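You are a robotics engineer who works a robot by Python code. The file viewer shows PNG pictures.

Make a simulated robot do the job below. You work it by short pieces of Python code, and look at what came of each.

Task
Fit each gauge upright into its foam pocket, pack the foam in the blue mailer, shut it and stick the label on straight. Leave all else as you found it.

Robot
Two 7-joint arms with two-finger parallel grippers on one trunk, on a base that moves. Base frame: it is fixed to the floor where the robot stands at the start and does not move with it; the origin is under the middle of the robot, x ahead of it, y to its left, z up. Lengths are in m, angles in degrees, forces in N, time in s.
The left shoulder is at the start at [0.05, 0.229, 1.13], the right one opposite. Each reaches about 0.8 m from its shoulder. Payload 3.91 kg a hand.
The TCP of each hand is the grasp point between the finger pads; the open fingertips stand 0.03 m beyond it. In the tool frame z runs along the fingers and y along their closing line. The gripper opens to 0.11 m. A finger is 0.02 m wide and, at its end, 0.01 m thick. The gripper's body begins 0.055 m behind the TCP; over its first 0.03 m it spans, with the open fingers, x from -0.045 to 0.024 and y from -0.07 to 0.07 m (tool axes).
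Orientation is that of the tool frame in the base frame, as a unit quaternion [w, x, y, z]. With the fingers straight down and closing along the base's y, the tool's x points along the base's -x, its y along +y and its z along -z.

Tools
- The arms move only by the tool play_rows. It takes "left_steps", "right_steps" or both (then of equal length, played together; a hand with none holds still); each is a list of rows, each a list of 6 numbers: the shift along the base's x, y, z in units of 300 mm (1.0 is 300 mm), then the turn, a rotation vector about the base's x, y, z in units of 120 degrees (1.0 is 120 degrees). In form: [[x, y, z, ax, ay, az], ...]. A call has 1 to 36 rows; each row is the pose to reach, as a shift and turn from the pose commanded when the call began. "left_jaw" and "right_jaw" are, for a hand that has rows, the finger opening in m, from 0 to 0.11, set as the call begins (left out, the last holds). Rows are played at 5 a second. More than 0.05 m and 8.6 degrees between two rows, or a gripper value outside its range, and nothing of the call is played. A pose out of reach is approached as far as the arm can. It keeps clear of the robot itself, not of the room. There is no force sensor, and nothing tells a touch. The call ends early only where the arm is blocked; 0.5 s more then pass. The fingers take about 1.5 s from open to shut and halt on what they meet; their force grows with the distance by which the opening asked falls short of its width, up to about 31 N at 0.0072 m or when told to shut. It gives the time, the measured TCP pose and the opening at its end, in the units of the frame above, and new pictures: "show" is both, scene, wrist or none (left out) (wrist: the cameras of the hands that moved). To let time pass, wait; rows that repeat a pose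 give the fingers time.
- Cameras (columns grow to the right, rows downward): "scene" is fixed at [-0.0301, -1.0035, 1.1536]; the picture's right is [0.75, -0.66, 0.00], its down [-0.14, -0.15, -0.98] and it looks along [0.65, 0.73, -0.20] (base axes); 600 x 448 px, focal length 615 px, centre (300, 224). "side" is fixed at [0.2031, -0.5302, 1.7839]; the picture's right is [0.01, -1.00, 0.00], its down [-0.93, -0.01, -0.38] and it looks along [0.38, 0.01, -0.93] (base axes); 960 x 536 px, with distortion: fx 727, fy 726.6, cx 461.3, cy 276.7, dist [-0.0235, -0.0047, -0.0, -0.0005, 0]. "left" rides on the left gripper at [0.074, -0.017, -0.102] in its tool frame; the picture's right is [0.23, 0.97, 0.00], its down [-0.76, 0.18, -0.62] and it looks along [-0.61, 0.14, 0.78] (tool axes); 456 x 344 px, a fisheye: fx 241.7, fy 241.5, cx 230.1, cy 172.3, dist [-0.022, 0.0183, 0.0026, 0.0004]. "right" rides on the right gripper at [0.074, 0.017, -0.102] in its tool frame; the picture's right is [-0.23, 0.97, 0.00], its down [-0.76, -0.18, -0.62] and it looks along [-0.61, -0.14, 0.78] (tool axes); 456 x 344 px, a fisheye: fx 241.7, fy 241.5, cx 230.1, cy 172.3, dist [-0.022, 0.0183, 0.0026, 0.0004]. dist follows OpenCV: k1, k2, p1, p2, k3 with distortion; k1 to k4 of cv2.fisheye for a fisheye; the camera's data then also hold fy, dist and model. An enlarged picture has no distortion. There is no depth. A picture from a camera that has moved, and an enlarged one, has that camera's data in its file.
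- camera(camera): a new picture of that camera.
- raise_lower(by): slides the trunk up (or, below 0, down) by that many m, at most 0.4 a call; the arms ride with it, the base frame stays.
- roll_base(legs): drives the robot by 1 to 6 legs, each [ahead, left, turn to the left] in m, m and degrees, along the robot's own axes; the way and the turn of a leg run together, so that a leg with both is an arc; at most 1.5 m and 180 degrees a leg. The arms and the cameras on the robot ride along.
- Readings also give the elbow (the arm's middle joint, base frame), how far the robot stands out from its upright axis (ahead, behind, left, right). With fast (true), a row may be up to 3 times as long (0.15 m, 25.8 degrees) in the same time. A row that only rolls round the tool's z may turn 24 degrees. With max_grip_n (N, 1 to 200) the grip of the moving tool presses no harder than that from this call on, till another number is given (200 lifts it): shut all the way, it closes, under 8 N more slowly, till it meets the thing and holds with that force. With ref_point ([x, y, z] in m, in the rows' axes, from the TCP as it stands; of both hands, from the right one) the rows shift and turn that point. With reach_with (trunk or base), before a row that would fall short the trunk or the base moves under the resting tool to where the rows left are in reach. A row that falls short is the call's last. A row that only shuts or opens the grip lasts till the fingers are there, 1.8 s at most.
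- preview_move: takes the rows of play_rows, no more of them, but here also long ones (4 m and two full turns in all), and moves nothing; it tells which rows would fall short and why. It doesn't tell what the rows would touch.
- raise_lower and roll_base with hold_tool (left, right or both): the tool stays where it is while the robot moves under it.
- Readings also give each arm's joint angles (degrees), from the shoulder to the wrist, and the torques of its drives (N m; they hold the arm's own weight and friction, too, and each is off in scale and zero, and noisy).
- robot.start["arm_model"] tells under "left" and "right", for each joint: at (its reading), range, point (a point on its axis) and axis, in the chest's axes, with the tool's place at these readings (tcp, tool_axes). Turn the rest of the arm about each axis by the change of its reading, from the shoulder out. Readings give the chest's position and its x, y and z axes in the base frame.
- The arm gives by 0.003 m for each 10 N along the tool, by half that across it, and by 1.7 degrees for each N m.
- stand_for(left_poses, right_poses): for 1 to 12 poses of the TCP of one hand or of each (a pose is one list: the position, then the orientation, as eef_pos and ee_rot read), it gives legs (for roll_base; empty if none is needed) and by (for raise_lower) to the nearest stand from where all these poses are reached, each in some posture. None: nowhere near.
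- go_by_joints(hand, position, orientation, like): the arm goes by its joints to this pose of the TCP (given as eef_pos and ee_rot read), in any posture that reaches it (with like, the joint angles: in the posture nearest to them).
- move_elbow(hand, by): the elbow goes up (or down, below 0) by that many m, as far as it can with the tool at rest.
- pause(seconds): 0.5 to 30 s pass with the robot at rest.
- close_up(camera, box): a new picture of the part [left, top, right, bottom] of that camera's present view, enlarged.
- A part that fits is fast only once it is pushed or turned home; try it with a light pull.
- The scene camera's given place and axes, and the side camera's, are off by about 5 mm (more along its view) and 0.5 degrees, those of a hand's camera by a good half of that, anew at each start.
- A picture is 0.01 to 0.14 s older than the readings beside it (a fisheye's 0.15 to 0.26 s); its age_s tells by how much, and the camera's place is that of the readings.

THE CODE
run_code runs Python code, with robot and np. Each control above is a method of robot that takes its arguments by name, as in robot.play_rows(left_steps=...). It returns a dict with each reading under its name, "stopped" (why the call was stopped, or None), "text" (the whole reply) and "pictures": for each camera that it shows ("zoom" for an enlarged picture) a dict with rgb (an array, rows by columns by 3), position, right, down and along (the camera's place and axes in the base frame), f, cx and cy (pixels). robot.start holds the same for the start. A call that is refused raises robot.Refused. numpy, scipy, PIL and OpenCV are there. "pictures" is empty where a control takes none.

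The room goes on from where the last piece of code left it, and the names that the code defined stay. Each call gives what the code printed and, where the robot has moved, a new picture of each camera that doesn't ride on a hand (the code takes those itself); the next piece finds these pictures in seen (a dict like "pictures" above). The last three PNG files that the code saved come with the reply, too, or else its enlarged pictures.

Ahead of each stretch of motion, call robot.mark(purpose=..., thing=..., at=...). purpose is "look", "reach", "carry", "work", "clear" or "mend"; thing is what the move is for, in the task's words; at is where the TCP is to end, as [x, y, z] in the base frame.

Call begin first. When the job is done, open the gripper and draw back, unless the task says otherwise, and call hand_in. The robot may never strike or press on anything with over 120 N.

Request:
begin()

```text
The code runs in /workdir/runs/start0.
time: 0.0
left_eef_pos: [0.4138, -0.059, 1.0568]
left_ee_rot: [0.0, -0.001, 1.0, 0.0]
left_width: 0.1099
left_joint angles: [116.5, 3.8, -100.3, 84.8, -62.8, 84.8, -102.5]
left_joint torques: [12.69, 3.03, 6.55, -2.93, 0.31, 0.02, -0.08]
left_elbow: [0.3296, 0.2279, 1.2626]
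right_eef_pos: [0.2396, -0.3408, 1.0986]
right_ee_rot: [0.001, 0.0, 1.0, 0.0]
right_width: 0.1101
right_joint angles: [31.7, 124.3, -7.9, 134.9, 129.7, -87.8, 31.9]
right_joint torques: [2.73, 5.94, 3.62, -3.5, 0.06, -0.02, -0.2]
right_elbow: [-0.0233, -0.4894, 1.2855]
trunk travel left (down, up): [-0.35, 0.153]
robot x, y, heading: [0.0016, 0.0017, 0.2]
stands out: [0.458, 0.295, 0.295, 0.561]
chest position: [-0.0001, -0.0002, 1.1303]
chest axes: [[1.0, 0.0, 0.0], [0.0, 1.0, 0.0], [0.0, 0.0, 1.0]]
at 0 s; pictures: scene, side
```

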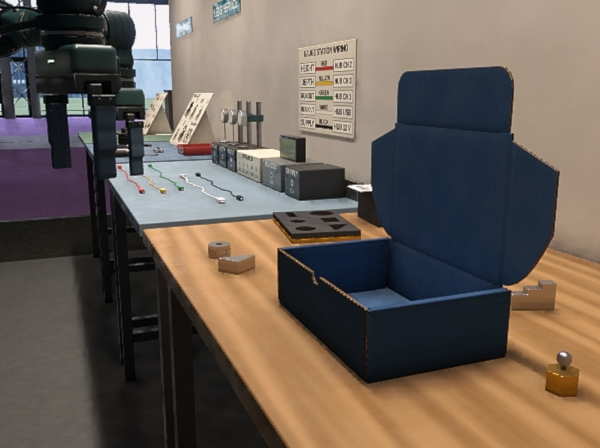

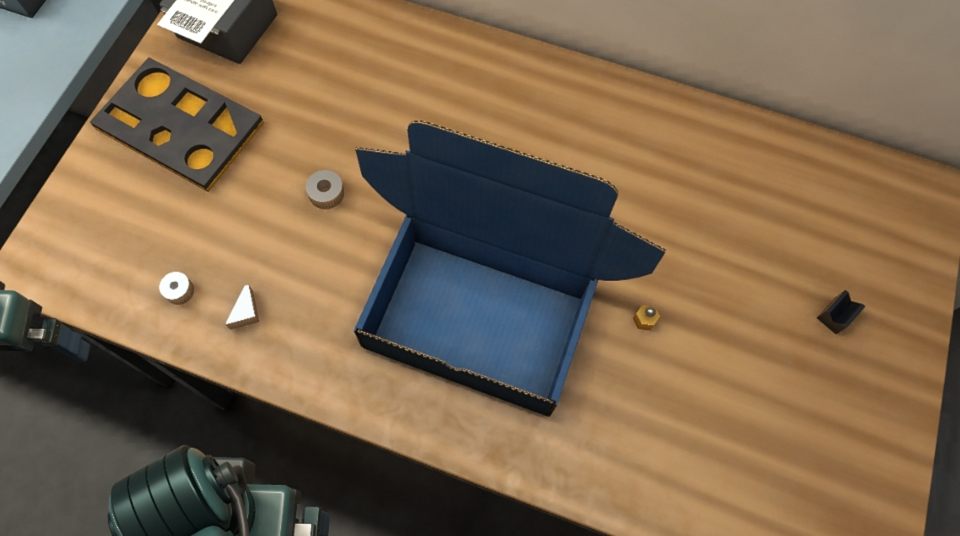

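```python
import numpy as np, cv2
from PIL import Image
print(robot.start.keys())
for k,v in robot.start['pictures'].items():
    print(k, {a:(b if a!='rgb' else b.shape) for a,b in v.items()})
print(robot.start['arm_model'])
def save(p,name):
    Image.fromarray(p['rgb'] if isinstance(p,dict) else p).save(name)
r=robot.close_up(camera='side', box=[80,0,320,200])
print(r['text'])
print({a:(b if a!='rgb' else b.shape) for a,b in r['pictures']['zoom'].items()})
zf=r['pictures']['zoom']
save(zf,'z1.png')
r=robot.close_up(camera='side', box=[140,150,380,350])
save(r['pictures']['zoom'],'z2.png')
r=robot.close_up(camera='side', box=[340,100,700,430])
save(r['pictures']['zoom'],'z3.png')
```

```text
dict_keys(['stopped', 'text', 'time', 'left_eef_pos', 'left_ee_rot', 'left_width', 'left_joint angles', 'left_joint torques', 'left_elbow', 'right_eef_pos', 'right_ee_rot', 'right_width', 'right_joint angles', 'right_joint torques', 'right_elbow', 'trunk travel left (down, up)', 'robot x, y, heading', 'stands out', 'chest position', 'chest axes', 'pictures', 'arm_model'])
scene {'position': array([-0.0301, -1.0035,  1.1536]), 'right': array([ 0.7502, -0.6612,  0.    ]), 'down': array([-0.1355, -0.1537, -0.9788]), 'along': array([ 0.6471,  0.7343, -0.2049]), 'f': 615.4, 'cx': 300.0, 'cy': 224.0, 'age_s': 0.021, 'rgb': (448, 600, 3)}
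right {'position': array([ 0.1658, -0.3238,  1.2011]), 'right': array([ 2.258e-01,  9.742e-01, -3.000e-04]), 'down': array([ 0.7619, -0.1764,  0.6232]), 'along': array([ 0.6071, -0.141 , -0.782 ]), 'f': 241.7, 'cx': 230.1, 'cy': 172.3, 'fy': 241.5, 'dist': array([-0.022 ,  0.0183,  0.0026,  0.0004]), 'model': 'fisheye', 'age_s': 0.184, 'rgb': (344, 456, 3)}
left {'position': array([ 0.3369, -0.076 ,  1.1606]), 'right': array([-2.294e-01,  9.733e-01, -6.000e-04]), 'down': array([0.7598, 0.1795, 0.6249]), 'along': array([ 0.6084,  0.1429, -0.7808]), 'f': 241.7, 'cx': 230.1, 'cy': 172.3, 'fy': 241.5, 'dist': array([-0.022 ,  0.0183,  0.0026,  0.0004]), 'model': 'fisheye', 'age_s': 0.212, 'rgb': (344, 456, 3)}
side {'position': array([ 0.2031, -0.5302,  1.7839]), 'right': array([ 0.0135, -0.9999,  0.    ]), 'down': array([-0.9267, -0.0125, -0.3756]), 'along': array([ 0.3755,  0.0051, -0.9268]), 'f': 727.0, 'cx': 461.3, 'cy': 276.7, 'fy': 726.6, 'dist': array([-0.0235, -0.0047, -0.    , -0.0005,  0.    ]), 'model': 'radial', 'age_s': 0.027, 'rgb': (536, 960, 3)}
{'left': {'at': [116.5, 3.75, -100.29, 84.78, -62.83, 84.79, -102.55], 'range': [[-66.0, 170.0], [-23.0, 147.0], [-147.0, 147.0], [2.0, 144.0], [-164.0, 164.0], [-115.0, 115.0], [-172.0, 172.0]], 'point': [[0.05, 0.1646, 0.0], [0.05, 0.229, 0.0], [0.1331, 0.2351, 0.0414], [0.3296, 0.2296, 0.1354], [0.3681, 0.1395, 0.1359], [0.4125, -0.0588, 0.1175], [0.4126, -0.0588, 0.0625]], 'axis': [[0.0, -1.0, 0.0], [-0.4462, 0.0, 0.8949], [-0.893, -0.0654, -0.4452], [0.4286, 0.1783, -0.8858], [-0.2181, 0.9718, 0.0901], [0.9757, 0.2189, 0.0006], [-0.0008, 0.0006, 1.0]], 'slides': [False, False, False, False, False, False, False], 'tcp': [0.4127, -0.0589, -0.0725], 'tool_axes': [[-1.0, -0.0017, -0.0008], [-0.0017, 1.0, -0.0006], [0.0008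, -0.0006, -1.0]]}, 'right': {'at': [31.74, 124.25, -7.94, 134.92, 129.7, -87.84, 31.94], 'range': [[-66.0, 170.0], [-23.0, 147.0], [-147.0, 147.0], [2.0, 144.0], [-164.0, 164.0], [-115.0, 115.0], [-172.0, 172.0]], 'point': [[0.05, -0.1646, 0.0], [0.05, -0.229, 0.0], [0.0225, -0.3059, 0.0445], [-0.0238, -0.4868, 0.1569], [0.0662, -0.4488, 0.166], [0.2392, -0.341, 0.1583], [0.2392, -0.341, 0.1033]], 'axis': [[0.0, -1.0, 0.0], [-0.8504, 0.0, -0.5261], [-0.2961, -0.8266, 0.4786], [-0.3133, 0.5574, 0.7688], [0.848, 0.5287, -0.0377], [0.529, -0.8486, 0.0], [0.0, 0.0, -1.0]], 'slides': [False, False, False, False, False, False, False], 'tcp': [0.2392, -0.341, -0.0317], 'tool_axes': [[-1.0, -0.0001, 0.0], [-0.0001, 1.0, 0.0], [0.0, 0.0, -1.0]]}}
2.65 times; it has an f, cx and cy of its own
{'position': array([ 0.2031, -0.5302,  1.7839]), 'right': array([ 0.0135, -0.9999,  0.    ]), 'down': array([-0.9267, -0.0125, -0.3756]), 'along': array([ 0.3755,  0.0051, -0.9268]), 'f': 1925.9, 'cx': 1177.5, 'cy': 740.9, 'age_s': 0.027, 'rgb': (538, 960, 3)}
at 0 s; pictures: z1.png, z2.png, z3.png
```

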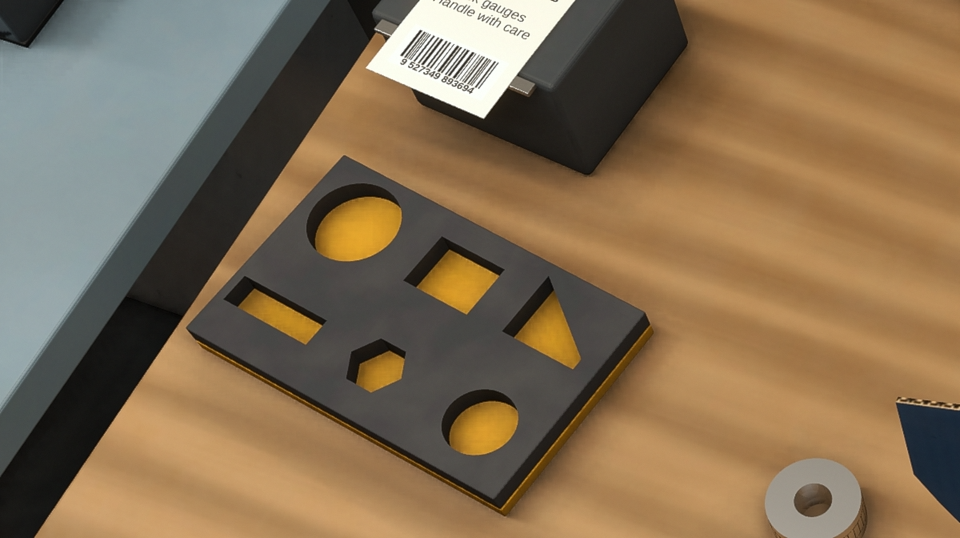

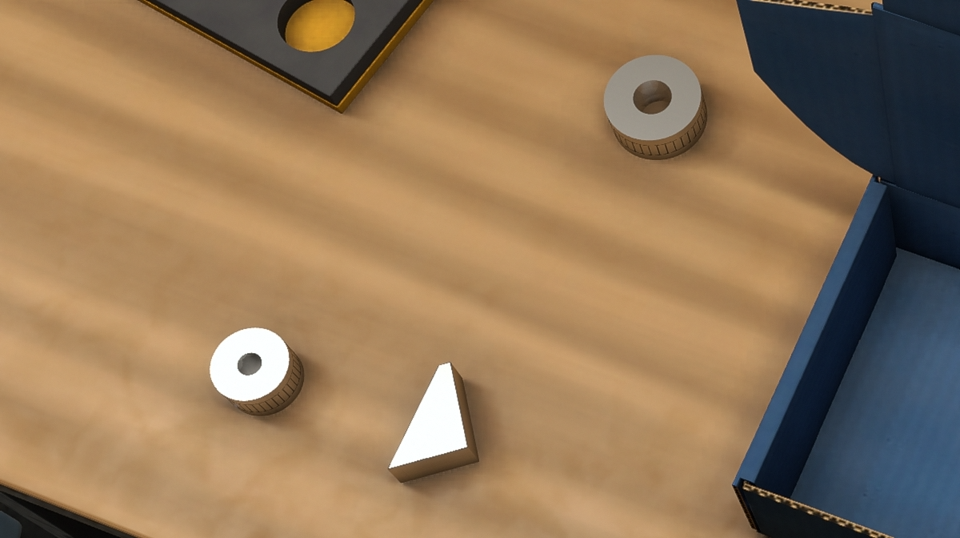

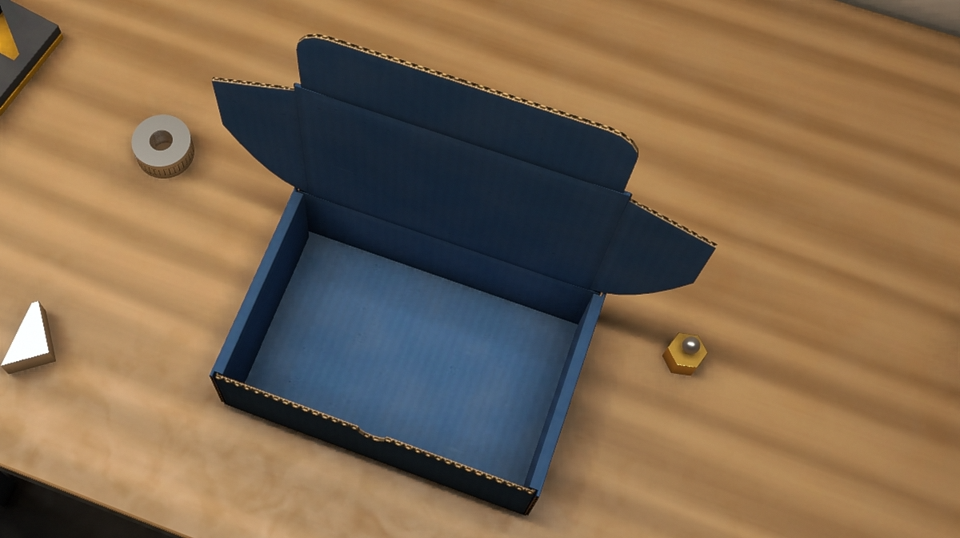

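```python
r=robot.close_up(camera='scene', box=[190,170,400,300]); zs1=r['pictures']['zoom']; save(zs1,'z1.png')
r=robot.close_up(camera='scene', box=[440,250,600,420]); zs2=r['pictures']['zoom']; save(zs2,'z2.png')
r=robot.close_up(camera='scene', box=[260,50,580,400]); zs3=r['pictures']['zoom']; save(zs3,'z3.png')
```

```text
at 0 s; pictures: z1.png, z2.png, z3.png
```

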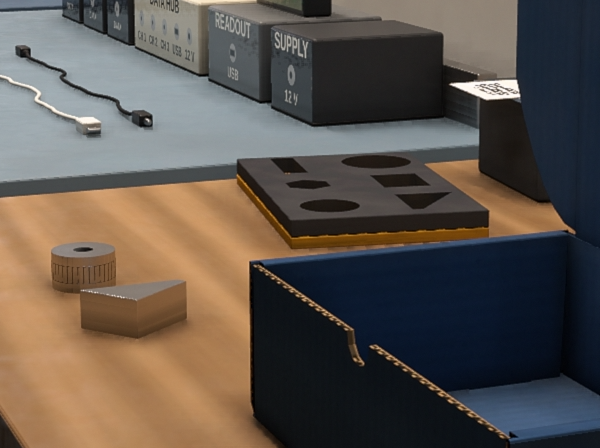

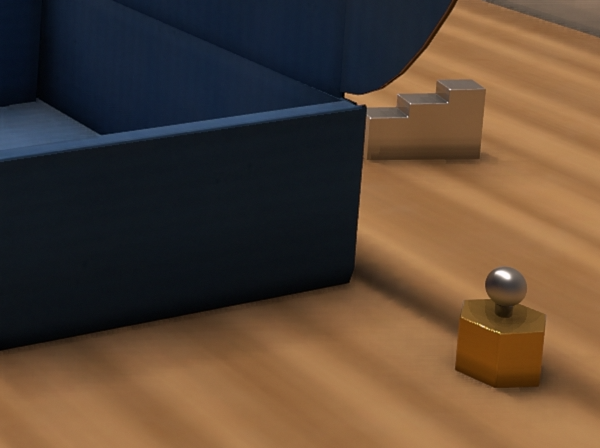

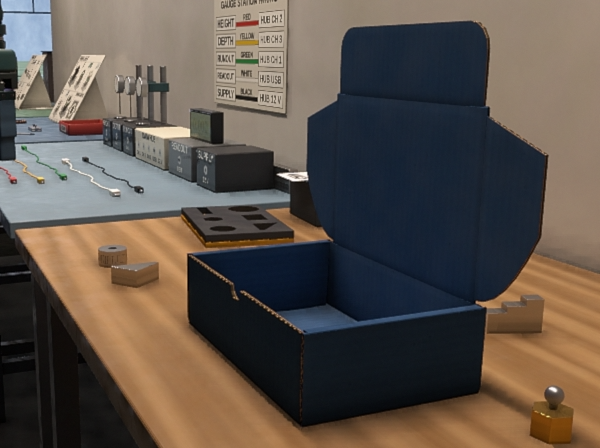

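```python
r=robot.close_up(camera='side', box=[780,260,900,360]); save(r['pictures']['zoom'],'z1.png')
r=robot.camera(camera='left'); save(cv2.resize(r['pictures']['left']['rgb'],None,fx=2,fy=2,interpolation=cv2.INTER_CUBIC),'z2.png')
r=robot.camera(camera='right'); save(cv2.resize(r['pictures']['right']['rgb'],None,fx=2,fy=2,interpolation=cv2.INTER_CUBIC),'z3.png')
```

```text
at 0 s; pictures: z1.png, z2.png, z3.png
```

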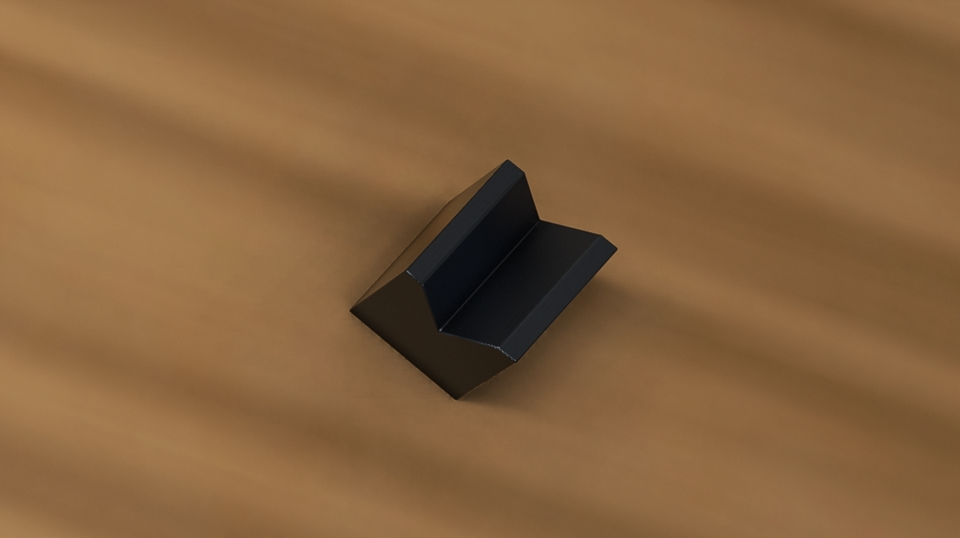

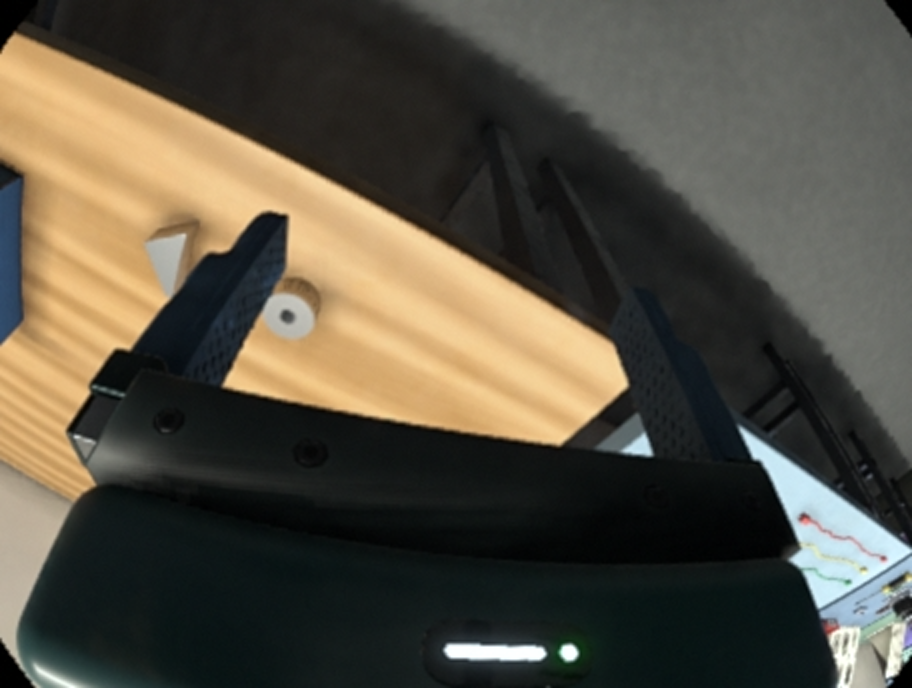

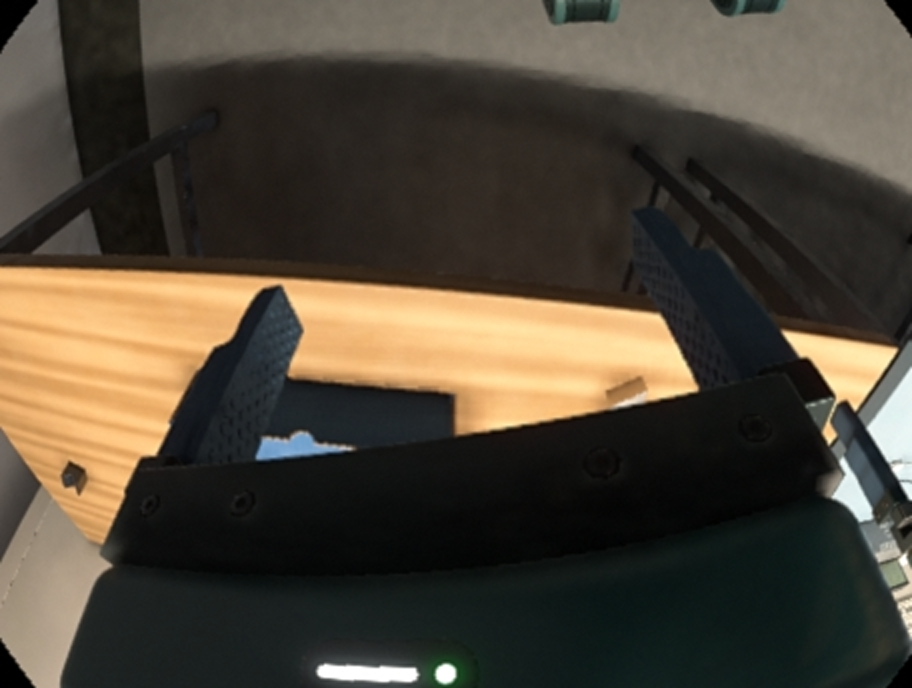

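```python
from scipy.spatial.transform import Rotation as Rot
from scipy.optimize import least_squares
def camR(p): return np.array([p['right'],p['down'],p['along']],float)
def ray(p,u,v):
    m=p.get('model')
    f=p['f']; fy=p.get('fy',f)
    if m=='fisheye':
        K=np.array([[f,0,p['cx']],[0,fy,p['cy']],[0,0,1.]])
        x,y=(u-p['cx'])/f,(v-p['cy'])/fy
        td=np.hypot(x,y); k=p['dist']; t=td
        for _ in range(20):
            t=td/(1+k[0]*t**2+k[1]*t**4+k[2]*t**6+k[3]*t**8)
        d=np.array([np.sin(t)*x/max(td,1e-9),np.sin(t)*y/max(td,1e-9),np.cos(t)])
    elif m=='radial':
        K=np.array([[f,0,p['cx']],[0,fy,p['cy']],[0,0,1.]])
        x,y=cv2.undistortPoints(np.array([[[u,v]]],float),K,np.array(p['dist'],float))[0,0]
        d=np.array([x,y,1.])
    else:
        d=np.array([(u-p['cx'])/f,(v-p['cy'])/fy,1.])
    d=camR(p).T@d
    return np.array(p['position'],float), d/np.linalg.norm(d)
def proj(p,X):
    X=np.atleast_2d(np.array(X,float)); c=(X-p['position'])@camR(p).T
    f=p['f']; fy=p.get('fy',f); m=p.get('model')
    if m=='fisheye':
        rr=np.hypot(c[:,0],c[:,1]); t=np.arctan2(rr,c[:,2]); k=p['dist']
        td=t*(1+k[0]*t**2+k[1]*t**4+k[2]*t**6+k[3]*t**8)
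        x=c[:,0]/np.maximum(rr,1e-9)*td; y=c[:,1]/np.maximum(rr,1e-9)*td
    else:
        x=c[:,0]/c[:,2]; y=c[:,1]/c[:,2]
        if m=='radial':
            k1,k2,p1,p2,k3=p['dist']; r2=x*x+y*y; s=1+k1*r2+k2*r2**2+k3*r2**3
            x,y=x*s+2*p1*x*y+p2*(r2+2*x*x), y*s+p1*(r2+2*y*y)+2*p2*x*y
    return np.c_[f*x+p['cx'],fy*y+p['cy']]
def onz(p,u,v,z):
    o,d=ray(p,u,v); return o+d*(z-o[2])/d[2]
def tri(*obs):
    A=np.zeros((3,3)); b=np.zeros(3); rs=[]
    for p,u,v in obs:
        o,d=ray(p,u,v); M=np.eye(3)-np.outer(d,d); A+=M; b+=M@o; rs.append((o,M))
    X=np.linalg.solve(A,b)
    return X, [round(float(np.linalg.norm(M@(X-o))),4) for o,M in rs]
np.set_printoptions(precision=4,suppress=True,linewidth=160)
def zoom(cam,box,name=None):
    p=robot.close_up(camera=cam,box=[int(b) for b in box])['pictures']['zoom']
    if name: save(p,name)
    return p
A1=zoom('side',[85,45,275,200],'z1.png')
B1=zoom('scene',[265,190,369,260],'z2.png')
B2=zoom('scene',[190,220,290,290],'z3.png')
for p in (A1,B1,B2): print(p['f'],p['cx'],p['cy'],p['rgb'].shape)
```

```text
2487.9 1448.7 800.6 (538, 960, 3)
3550.6 201.9 218.2 (448, 600, 3)
3692.6 660.0 38.0 (448, 600, 3)
at 0 s; pictures: z1.png, z2.png, z3.png
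```

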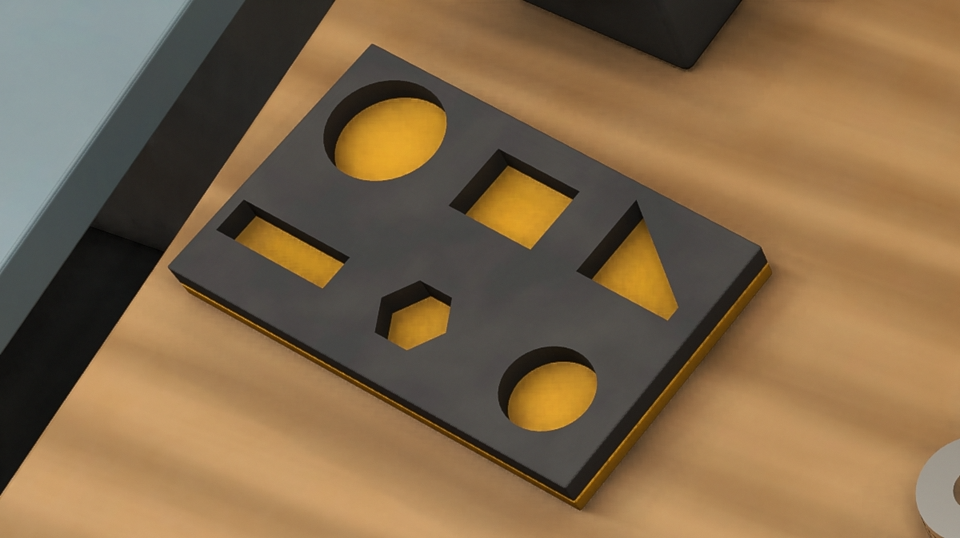

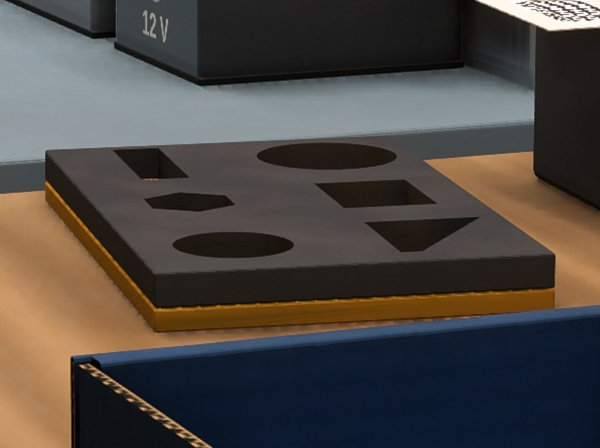

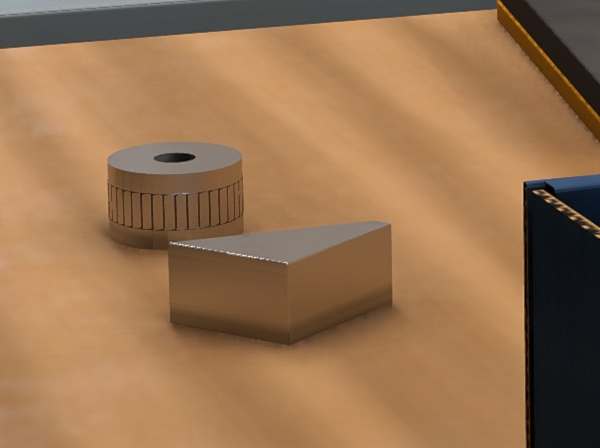

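```python
print(tri((A1,168,267),(B1,46,150)))
print(tri((A1,566,489),(B1,155,274)))
print(tri((A1,761,247),(B1,555,254)))
print(tri((A1,372,44),(B1,398,135)))
print('bottom',tri((A1,581,509),(B1,155,332)))
A2=zoom('side',[140,250,300,340],'z1.png')
A3=zoom('side',[340,200,620,425],'z2.png')
B3=zoom('scene',[270,225,520,395],'z3.png')
```

```text
(array([0.7895, 0.0121, 0.907 ]), [0.0017, 0.0017])
(array([ 0.688 , -0.1684,  0.9052]), [0.0015, 0.0015])
(array([ 0.8038, -0.2333,  0.9056]), [0.0015, 0.0015])
(array([ 0.9062, -0.0538,  0.9072]), [0.0002, 0.0002])
bottom (array([ 0.689 , -0.1678,  0.886 ]), [0.002, 0.002])
at 0 s; pictures: z1.png, z2.png, z3.png
```

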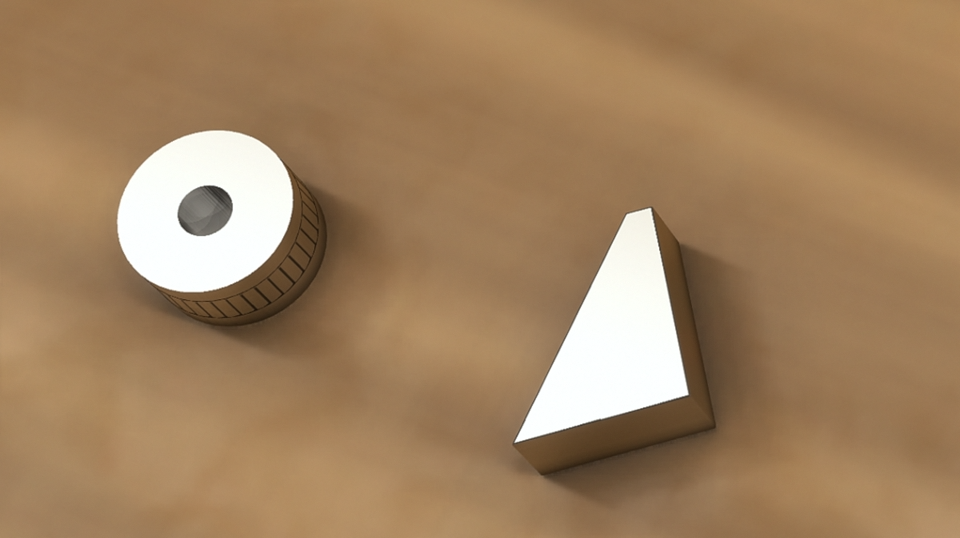

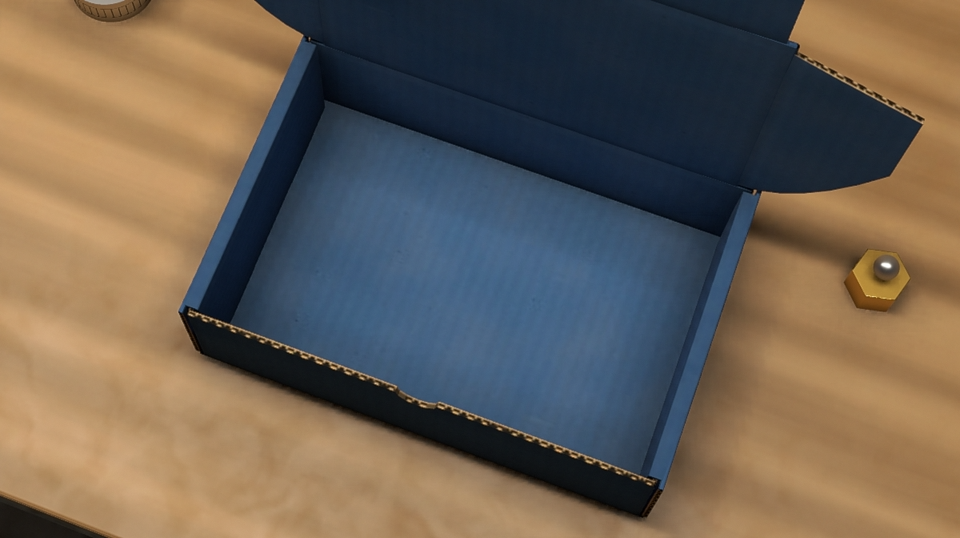

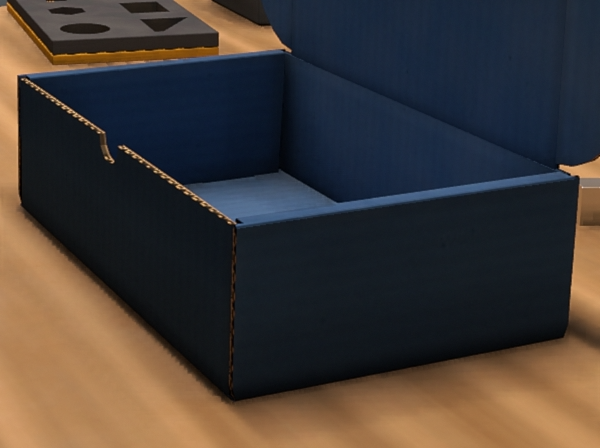

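```python
print('FL top',tri((A3,180,311),(B3,18,76)))
print('FR top',tri((A3,660,489),(B3,235,226)))
print('FR bot',tri((A3,645,516),(B3,233,400)))
print('BR top',tri((A3,760,194),(B3,579,177)))
print('BL top in',tri((A3,318,43),(B3,286,52)))
print('BL floor in',tri((A3,326,101),(B3,279,171)))
print('wedge',tri((A2,513,443),(B2,169,243)),tri((A2,689,395),(B2,289,264)),tri((A2,652,207),(B2,391,223)),tri((A2,715,427),(B2,289,344)))
print('ring',tri((A2,205,211),(B2,174,157)))
A4=zoom('side',[345,300,425,360],'z1.png')
A5=zoom('side',[510,370,590,430],'z2.png')
A6=zoom('side',[345,110,675,295],'z3.png')
```

```text
FL top (array([ 0.4659, -0.3983,  0.9576]), [0.0015, 0.0015])
FR top (array([ 0.3804, -0.6354,  0.9561]), [0.001, 0.001])
FR bot (array([ 0.3815, -0.6361,  0.8827]), [0.0015, 0.0015])
BR top (array([ 0.5343, -0.6925,  0.9568]), [0.0002, 0.0002])
BL top in (array([ 0.6153, -0.4613,  0.9592]), [0.0018, 0.0018])
BL floor in (array([ 0.6138, -0.4609,  0.8876]), [0.0025, 0.0025])
wedge (array([ 0.4882, -0.2252,  0.9055]), [0.0016, 0.0016]) (array([ 0.4998, -0.2615,  0.9052]), [0.0013, 0.0013]) (array([ 0.5426, -0.2483,  0.906 ]), [0.0015, 0.0015]) (array([ 0.4995, -0.2615,  0.8842]), [0.0015, 0.0015])
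ring (array([ 0.5398, -0.1512,  0.9067]), [0.0017, 0.0017])
at 0 s; pictures: z1.png, z2.png, z3.png
```

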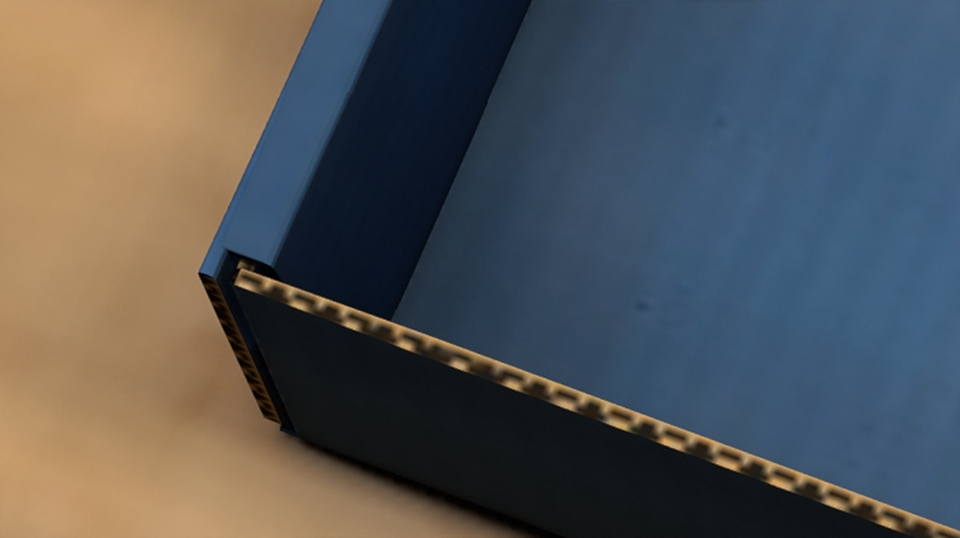

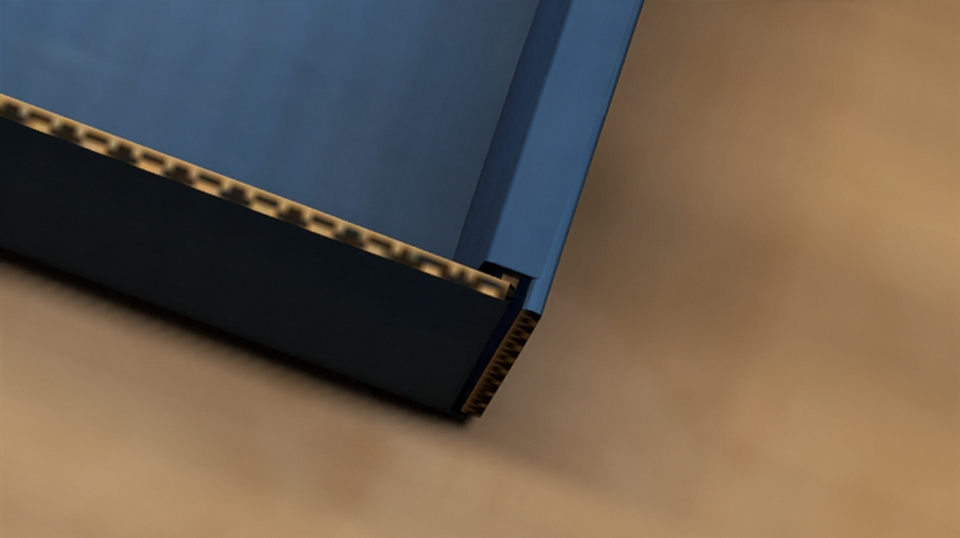

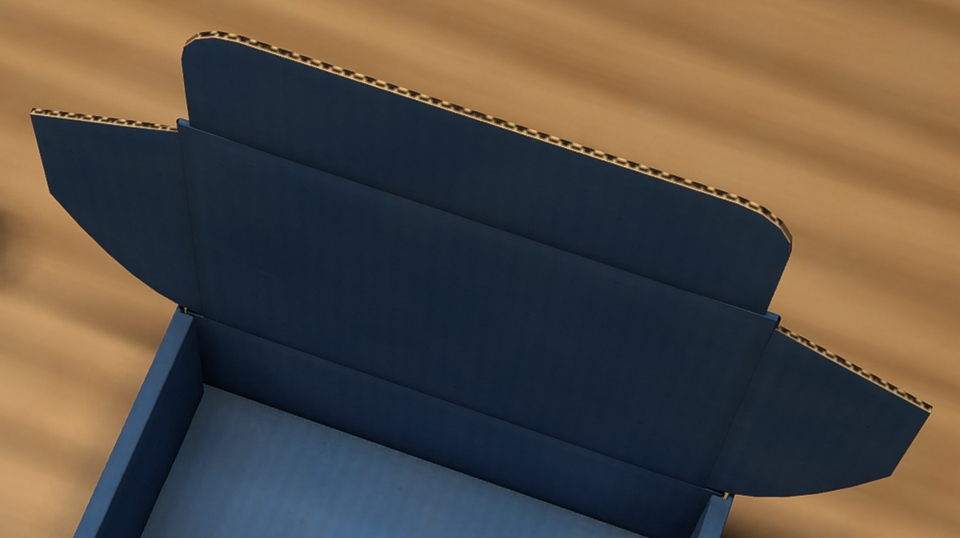

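```python
B4=zoom('scene',[350,55,580,295],'z1.png')
B5=zoom('scene',[490,262,590,337],'z2.png')
B6=zoom('scene',[500,335,600,410],'z3.png')
```

```text
at 0 s; pictures: z1.png, z2.png, z3.png
```

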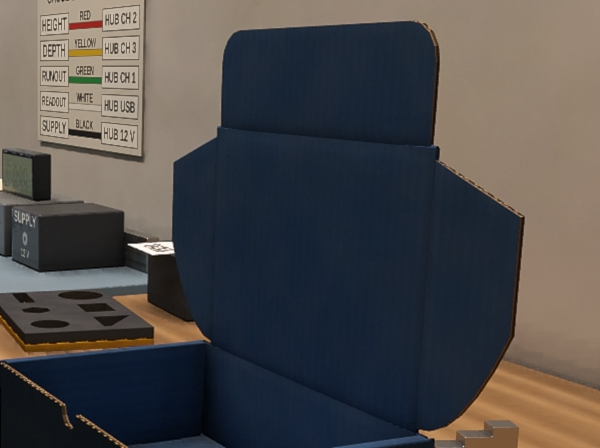

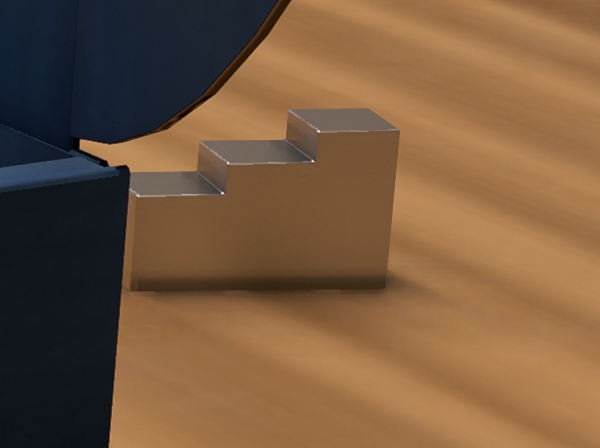

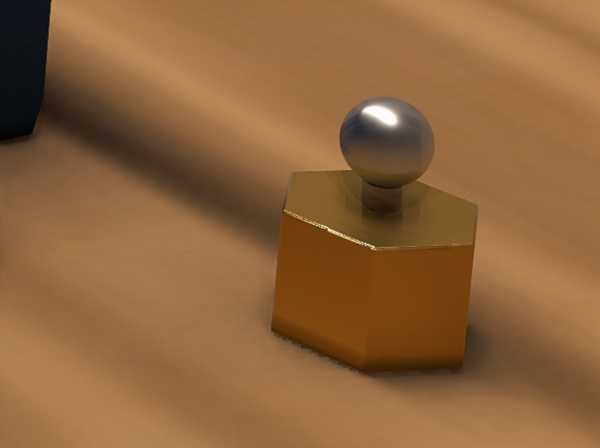

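```python
print('lid top L',tri((A6,178,121),(B4,218,127)))
print('lid top R',tri((A6,779,317),(B4,437,147)))
print('wingL tip',tri((A6,31,112),(B4,174,163)))
print('wingR tip',tri((A6,931,411),(B4,523,217)))
print('wingR knee',tri((A6,891,476),(B4,514,337)))
print('wingR root top',tri((A6,778,329),(B4,437,162)))
print('wingR root bot',tri((A6,724,494),(B4,420,430)))
print('flap top L',tri((A6,215,33),(B4,242,30)))
print('flap top R',tri((A6,752,200),(B4,412,21)))
ZT=0.884
for uv in [(130,291),(386,289)]: print('step bottom',onz(B5,*uv,ZT))
A7=zoom('side',[600,288,700,346],'z1.png')
A8=zoom('side',[275,160,375,218],'z2.png')
A9=zoom('side',[140,0,290,80],'z3.png')
```

```text
lid top L (array([ 0.6153, -0.4651,  1.1176]), [0.0011, 0.0011])
lid top R (array([ 0.5385, -0.6805,  1.1165]), [0.0013, 0.0013])
wingL tip (array([ 0.6367, -0.4052,  1.0877]), [0.0016, 0.0016])
wingR tip (array([ 0.517 , -0.7406,  1.086 ]), [0.0007, 0.0007])
wingR knee (array([ 0.5164, -0.7411,  1.0259]), [0.0003, 0.0003])
wingR root top (array([ 0.5377, -0.6816,  1.1087]), [0.0013, 0.0013])
wingR root bot (array([ 0.5325, -0.6865,  0.9618]), [0.0021, 0.0021])
flap top L (array([ 0.6111, -0.4842,  1.1835]), [0.0013, 0.0013])
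flap top R (array([ 0.5461, -0.6579,  1.1835]), [0.0029, 0.0029])
step bottom [ 0.6666 -0.6218  0.884 ]
step bottom [ 0.7089 -0.6574  0.884 ]
at 0 s; pictures: z1.png, z2.png, z3.png
```

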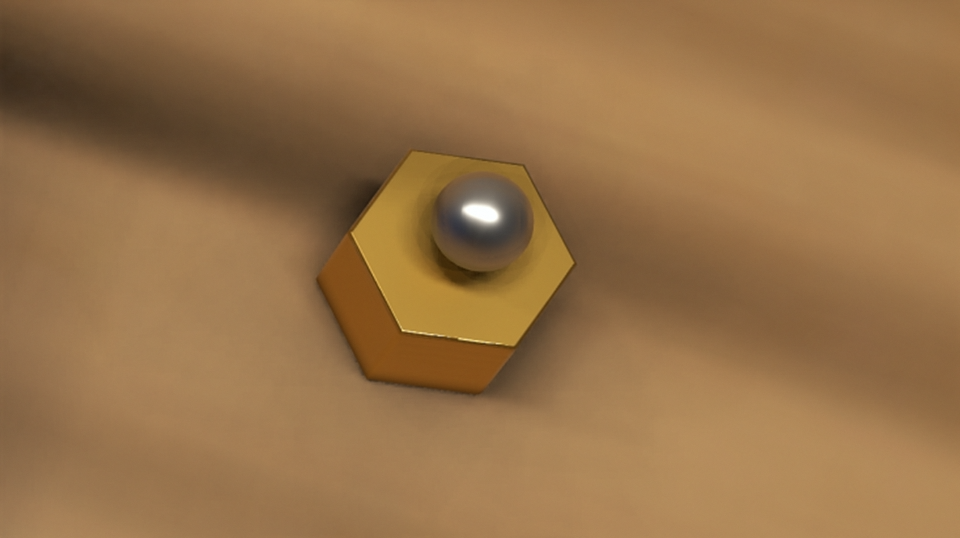

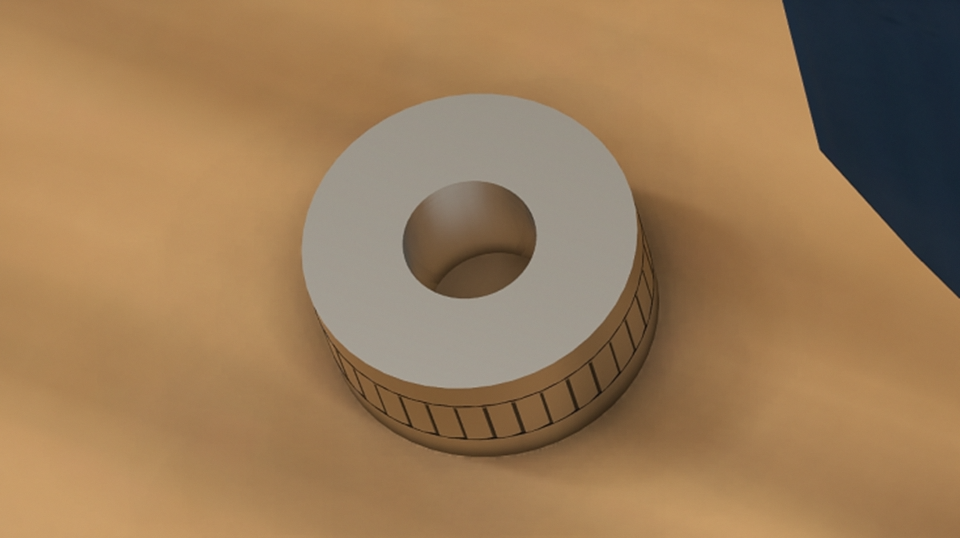

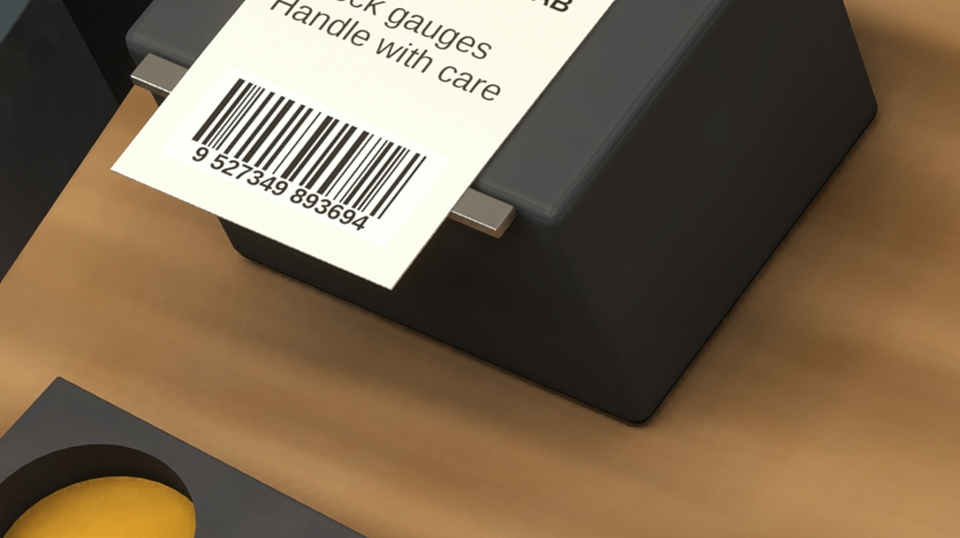

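```python
S0=robot.camera(camera='side')['pictures']['side']
for n,uv in dict(frontL=(0,262),front1=(228,391),front2=(600,533),backR=(960,165),back=(410,0),left=(160,12),right=(925,535)).items():
    print(n,onz(S0,*uv,ZT))
print('hex top',tri((A7,352,234),(B6,290,173)),tri((A7,402,331),(B6,284,210)),tri((A7,514,346),(B6,375,249)),tri((A7,575,263),(B6,475,245)))
print('ball',tri((A7,483,221),(B6,387,142)))
def topdown(p,z,x0,x1,y0,y1,res=0.001):
    xs=np.arange(x1,x0,-res); ys=np.arange(y1,y0,-res)
    X,Y=np.meshgrid(xs,ys,indexing='ij')
    uv=proj(p,np.c_[X.ravel(),Y.ravel(),np.full(X.size,z)]).astype(np.float32)
    return cv2.remap(p['rgb'],uv[:,0].reshape(X.shape),uv[:,1].reshape(X.shape),cv2.INTER_CUBIC)
im=topdown(S0,ZT,0.1,1.1,-1.3,0.2,0.0015)
for x in np.arange(0.1,1.11,0.1):
    r_=int((1.1-x)/0.0015); cv2.line(im,(0,r_),(im.shape[1],r_),(255,255,255),1); cv2.putText(im,'%.1f'%x,(2,r_-2),0,0.4,(255,255,0),1)
for y in np.arange(-1.3,0.21,0.1):
    c_=int((0.2-y)/0.0015); cv2.line(im,(c_,0),(c_,im.shape[0]),(255,255,255),1); cv2.putText(im,'%.1f'%y,(c_+2,12),0,0.4,(255,255,0),1)
save(im,'z1.png')
A10=zoom('side',[790,275,890,345],'z2.png')
B7=zoom('scene',[330,165,410,225],'z3.png')
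```

```text
frontL [0.5808 0.1022 0.884 ]
front1 [ 0.4084 -0.2337  0.884 ]
front2 [ 0.2454 -0.6923  0.884 ]
backR [ 0.7518 -1.2441  0.884 ]
back [ 1.0403 -0.4376  0.884 ]
left [ 1.0129 -0.0432  0.884 ]
right [ 0.2453 -1.0784  0.884 ]
hex top (array([ 0.5117, -0.7497,  0.9024]), [0.0014, 0.0014]) (array([ 0.4977, -0.7556,  0.9024]), [0.0012, 0.0012]) (array([ 0.4959, -0.7711,  0.9019]), [0.0011, 0.0011]) (array([ 0.5082, -0.7806,  0.9021]), [0.0009, 0.0009])
ball (array([ 0.5101, -0.7652,  0.9133]), [0.0012, 0.0012])
at 0 s; pictures: z1.png, z2.png, z3.png
```

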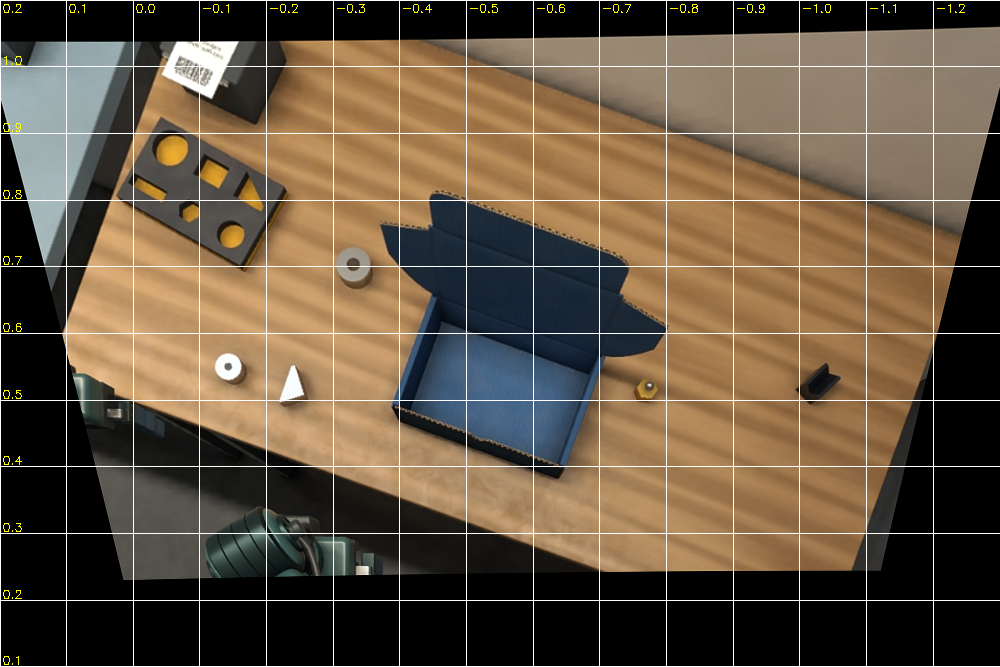

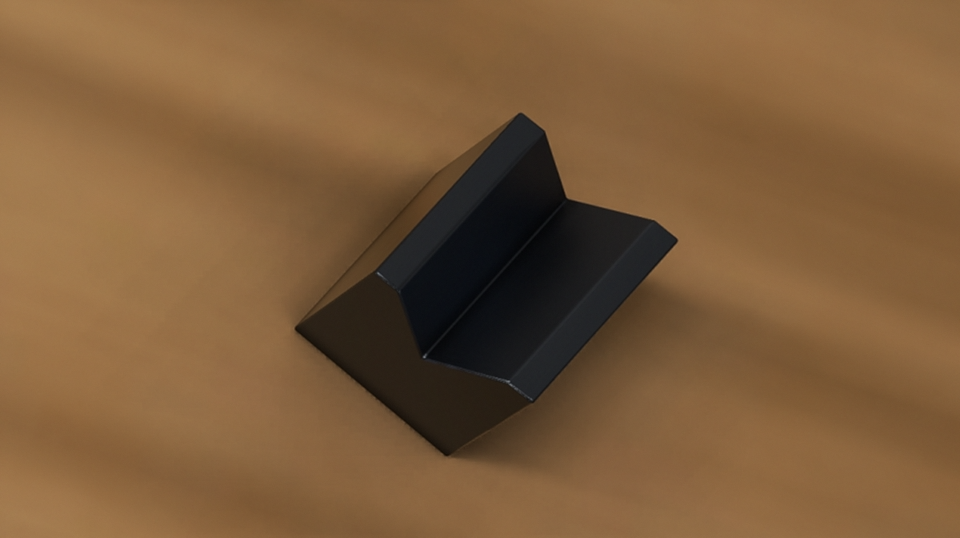

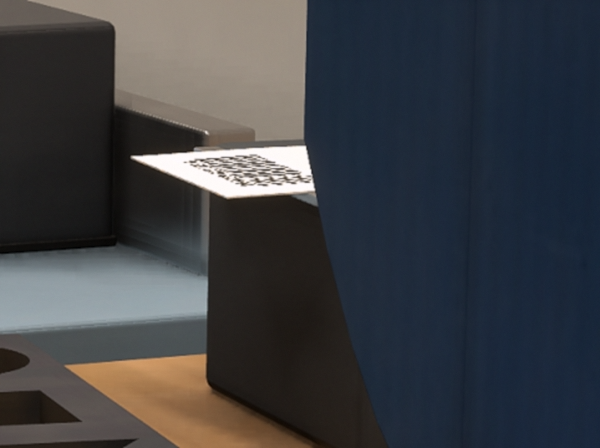

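```python
R0=robot.camera(camera='right')['pictures']['right']; L0=robot.camera(camera='left')['pictures']['left']
for uv in [(272,10),(310,10),(360,6),(392,5)]: print('wheel',onz(R0,*uv,0.03))
for uv in [(105,58),(318,73),(345,80)]: print('leg foot',onz(R0,*uv,0.0))
for uv in [(245,62),(272,80)]: print('leg foot L',onz(L0,*uv,0.0))
print('label',tri((A9,111,168),(B7,131,156)),tri((A9,392,289),(B7,226,197)))
p=zoom('right',[220,0,456,120],'z1.png')
B8=zoom('scene',[35,100,165,195],'z2.png')
A11=zoom('side',[0,290,130,380],'z3.png')
```

```text
wheel [ 0.1978 -0.136   0.03  ]
wheel [0.2188 0.0445 0.03  ]
wheel [0.2095 0.3139 0.03  ]
wheel [0.2002 0.5127 0.03  ]
leg foot [ 0.1943 -1.0108  0.    ]
leg foot [0.5566 0.0553 0.    ]
leg foot [0.6145 0.2117 0.    ]
leg foot L [0.5686 0.0509 0.    ]
leg foot L [0.6238 0.2038 0.    ]
label (array([ 0.9182, -0.0845,  0.9624]), [0.0017, 0.0017]) (array([ 0.8859, -0.1524,  0.9616]), [0.0018, 0.0018])
at 0 s; pictures: z1.png, z2.png, z3.png
```

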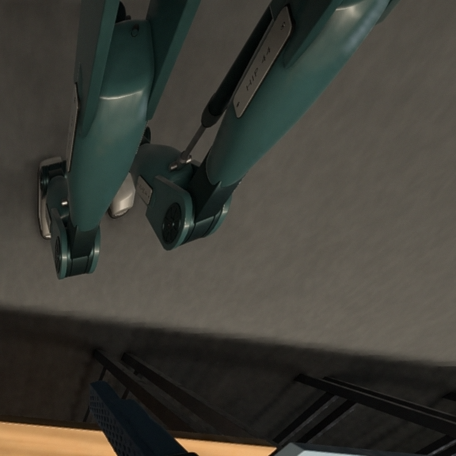

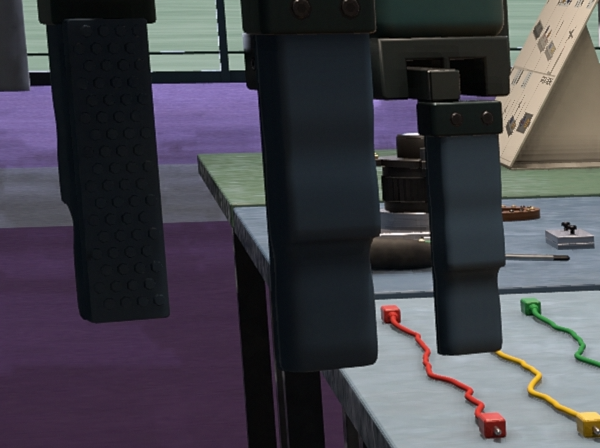

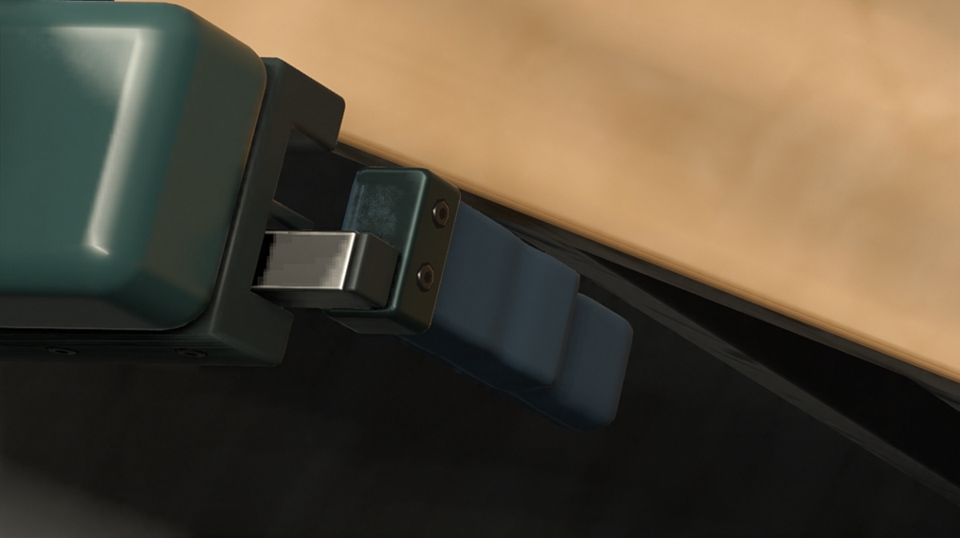

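```python
def rect(p,z,c,ang,w,h,res):
    # image centred at c; image-up = heading ang (deg); returns image and pixel->world fn
    a=np.radians(ang); up=np.array([np.cos(a),np.sin(a)]); rt=np.array([np.sin(a),-np.cos(a)])
    W,H=int(round(w/res)),int(round(h/res))
    U,V=np.meshgrid(np.arange(W),np.arange(H))
    P=np.array(c[:2])+((U-W/2)*res)[...,None]*rt+((H/2-V)*res)[...,None]*up
    uv=proj(p,np.c_[P.reshape(-1,2),np.full(W*H,z)]).astype(np.float32)
    im=cv2.remap(p['rgb'],uv[:,0].reshape(H,W),uv[:,1].reshape(H,W),cv2.INTER_CUBIC)
    return im,(lambda u,v: np.array(c[:2])+(u-W/2)*res*rt+(H/2-v)*res*up)
fc=np.array([onz(A1,*uv,0.906) for uv in [(168,267),(566,489),(761,247),(372,44)]])
print(fc, fc.mean(0))
for i in range(4):
    d=fc[(i+1)%4]-fc[i]; print(np.linalg.norm(d),np.degrees(np.arctan2(d[1],d[0])))
im,fn=rect(A1,0.906,fc.mean(0),-29.35,0.24,0.16,0.0002)
g=(255*(im/255.)**0.6).astype(np.uint8)
save(g,'z1.png')
im2,fn2=rect(A2,0.9055,[0.525,-0.2],0,0.18,0.1,0.0002); save(im2,'z2.png')
```

```text
[[ 0.7916  0.0118  0.906 ]
 [ 0.6888 -0.1695  0.906 ]
 [ 0.8048 -0.2342  0.906 ]
 [ 0.907  -0.0531  0.906 ]] [ 0.7981 -0.1112  0.906 ]
0.20848072516395005 -119.53837237002476
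0.13282083338826114 -29.15255190375629
0.2079663845556021 60.59490486107639
0.13233461047275666 150.62592973806468
at 0 s; pictures: z1.png, z2.png
```

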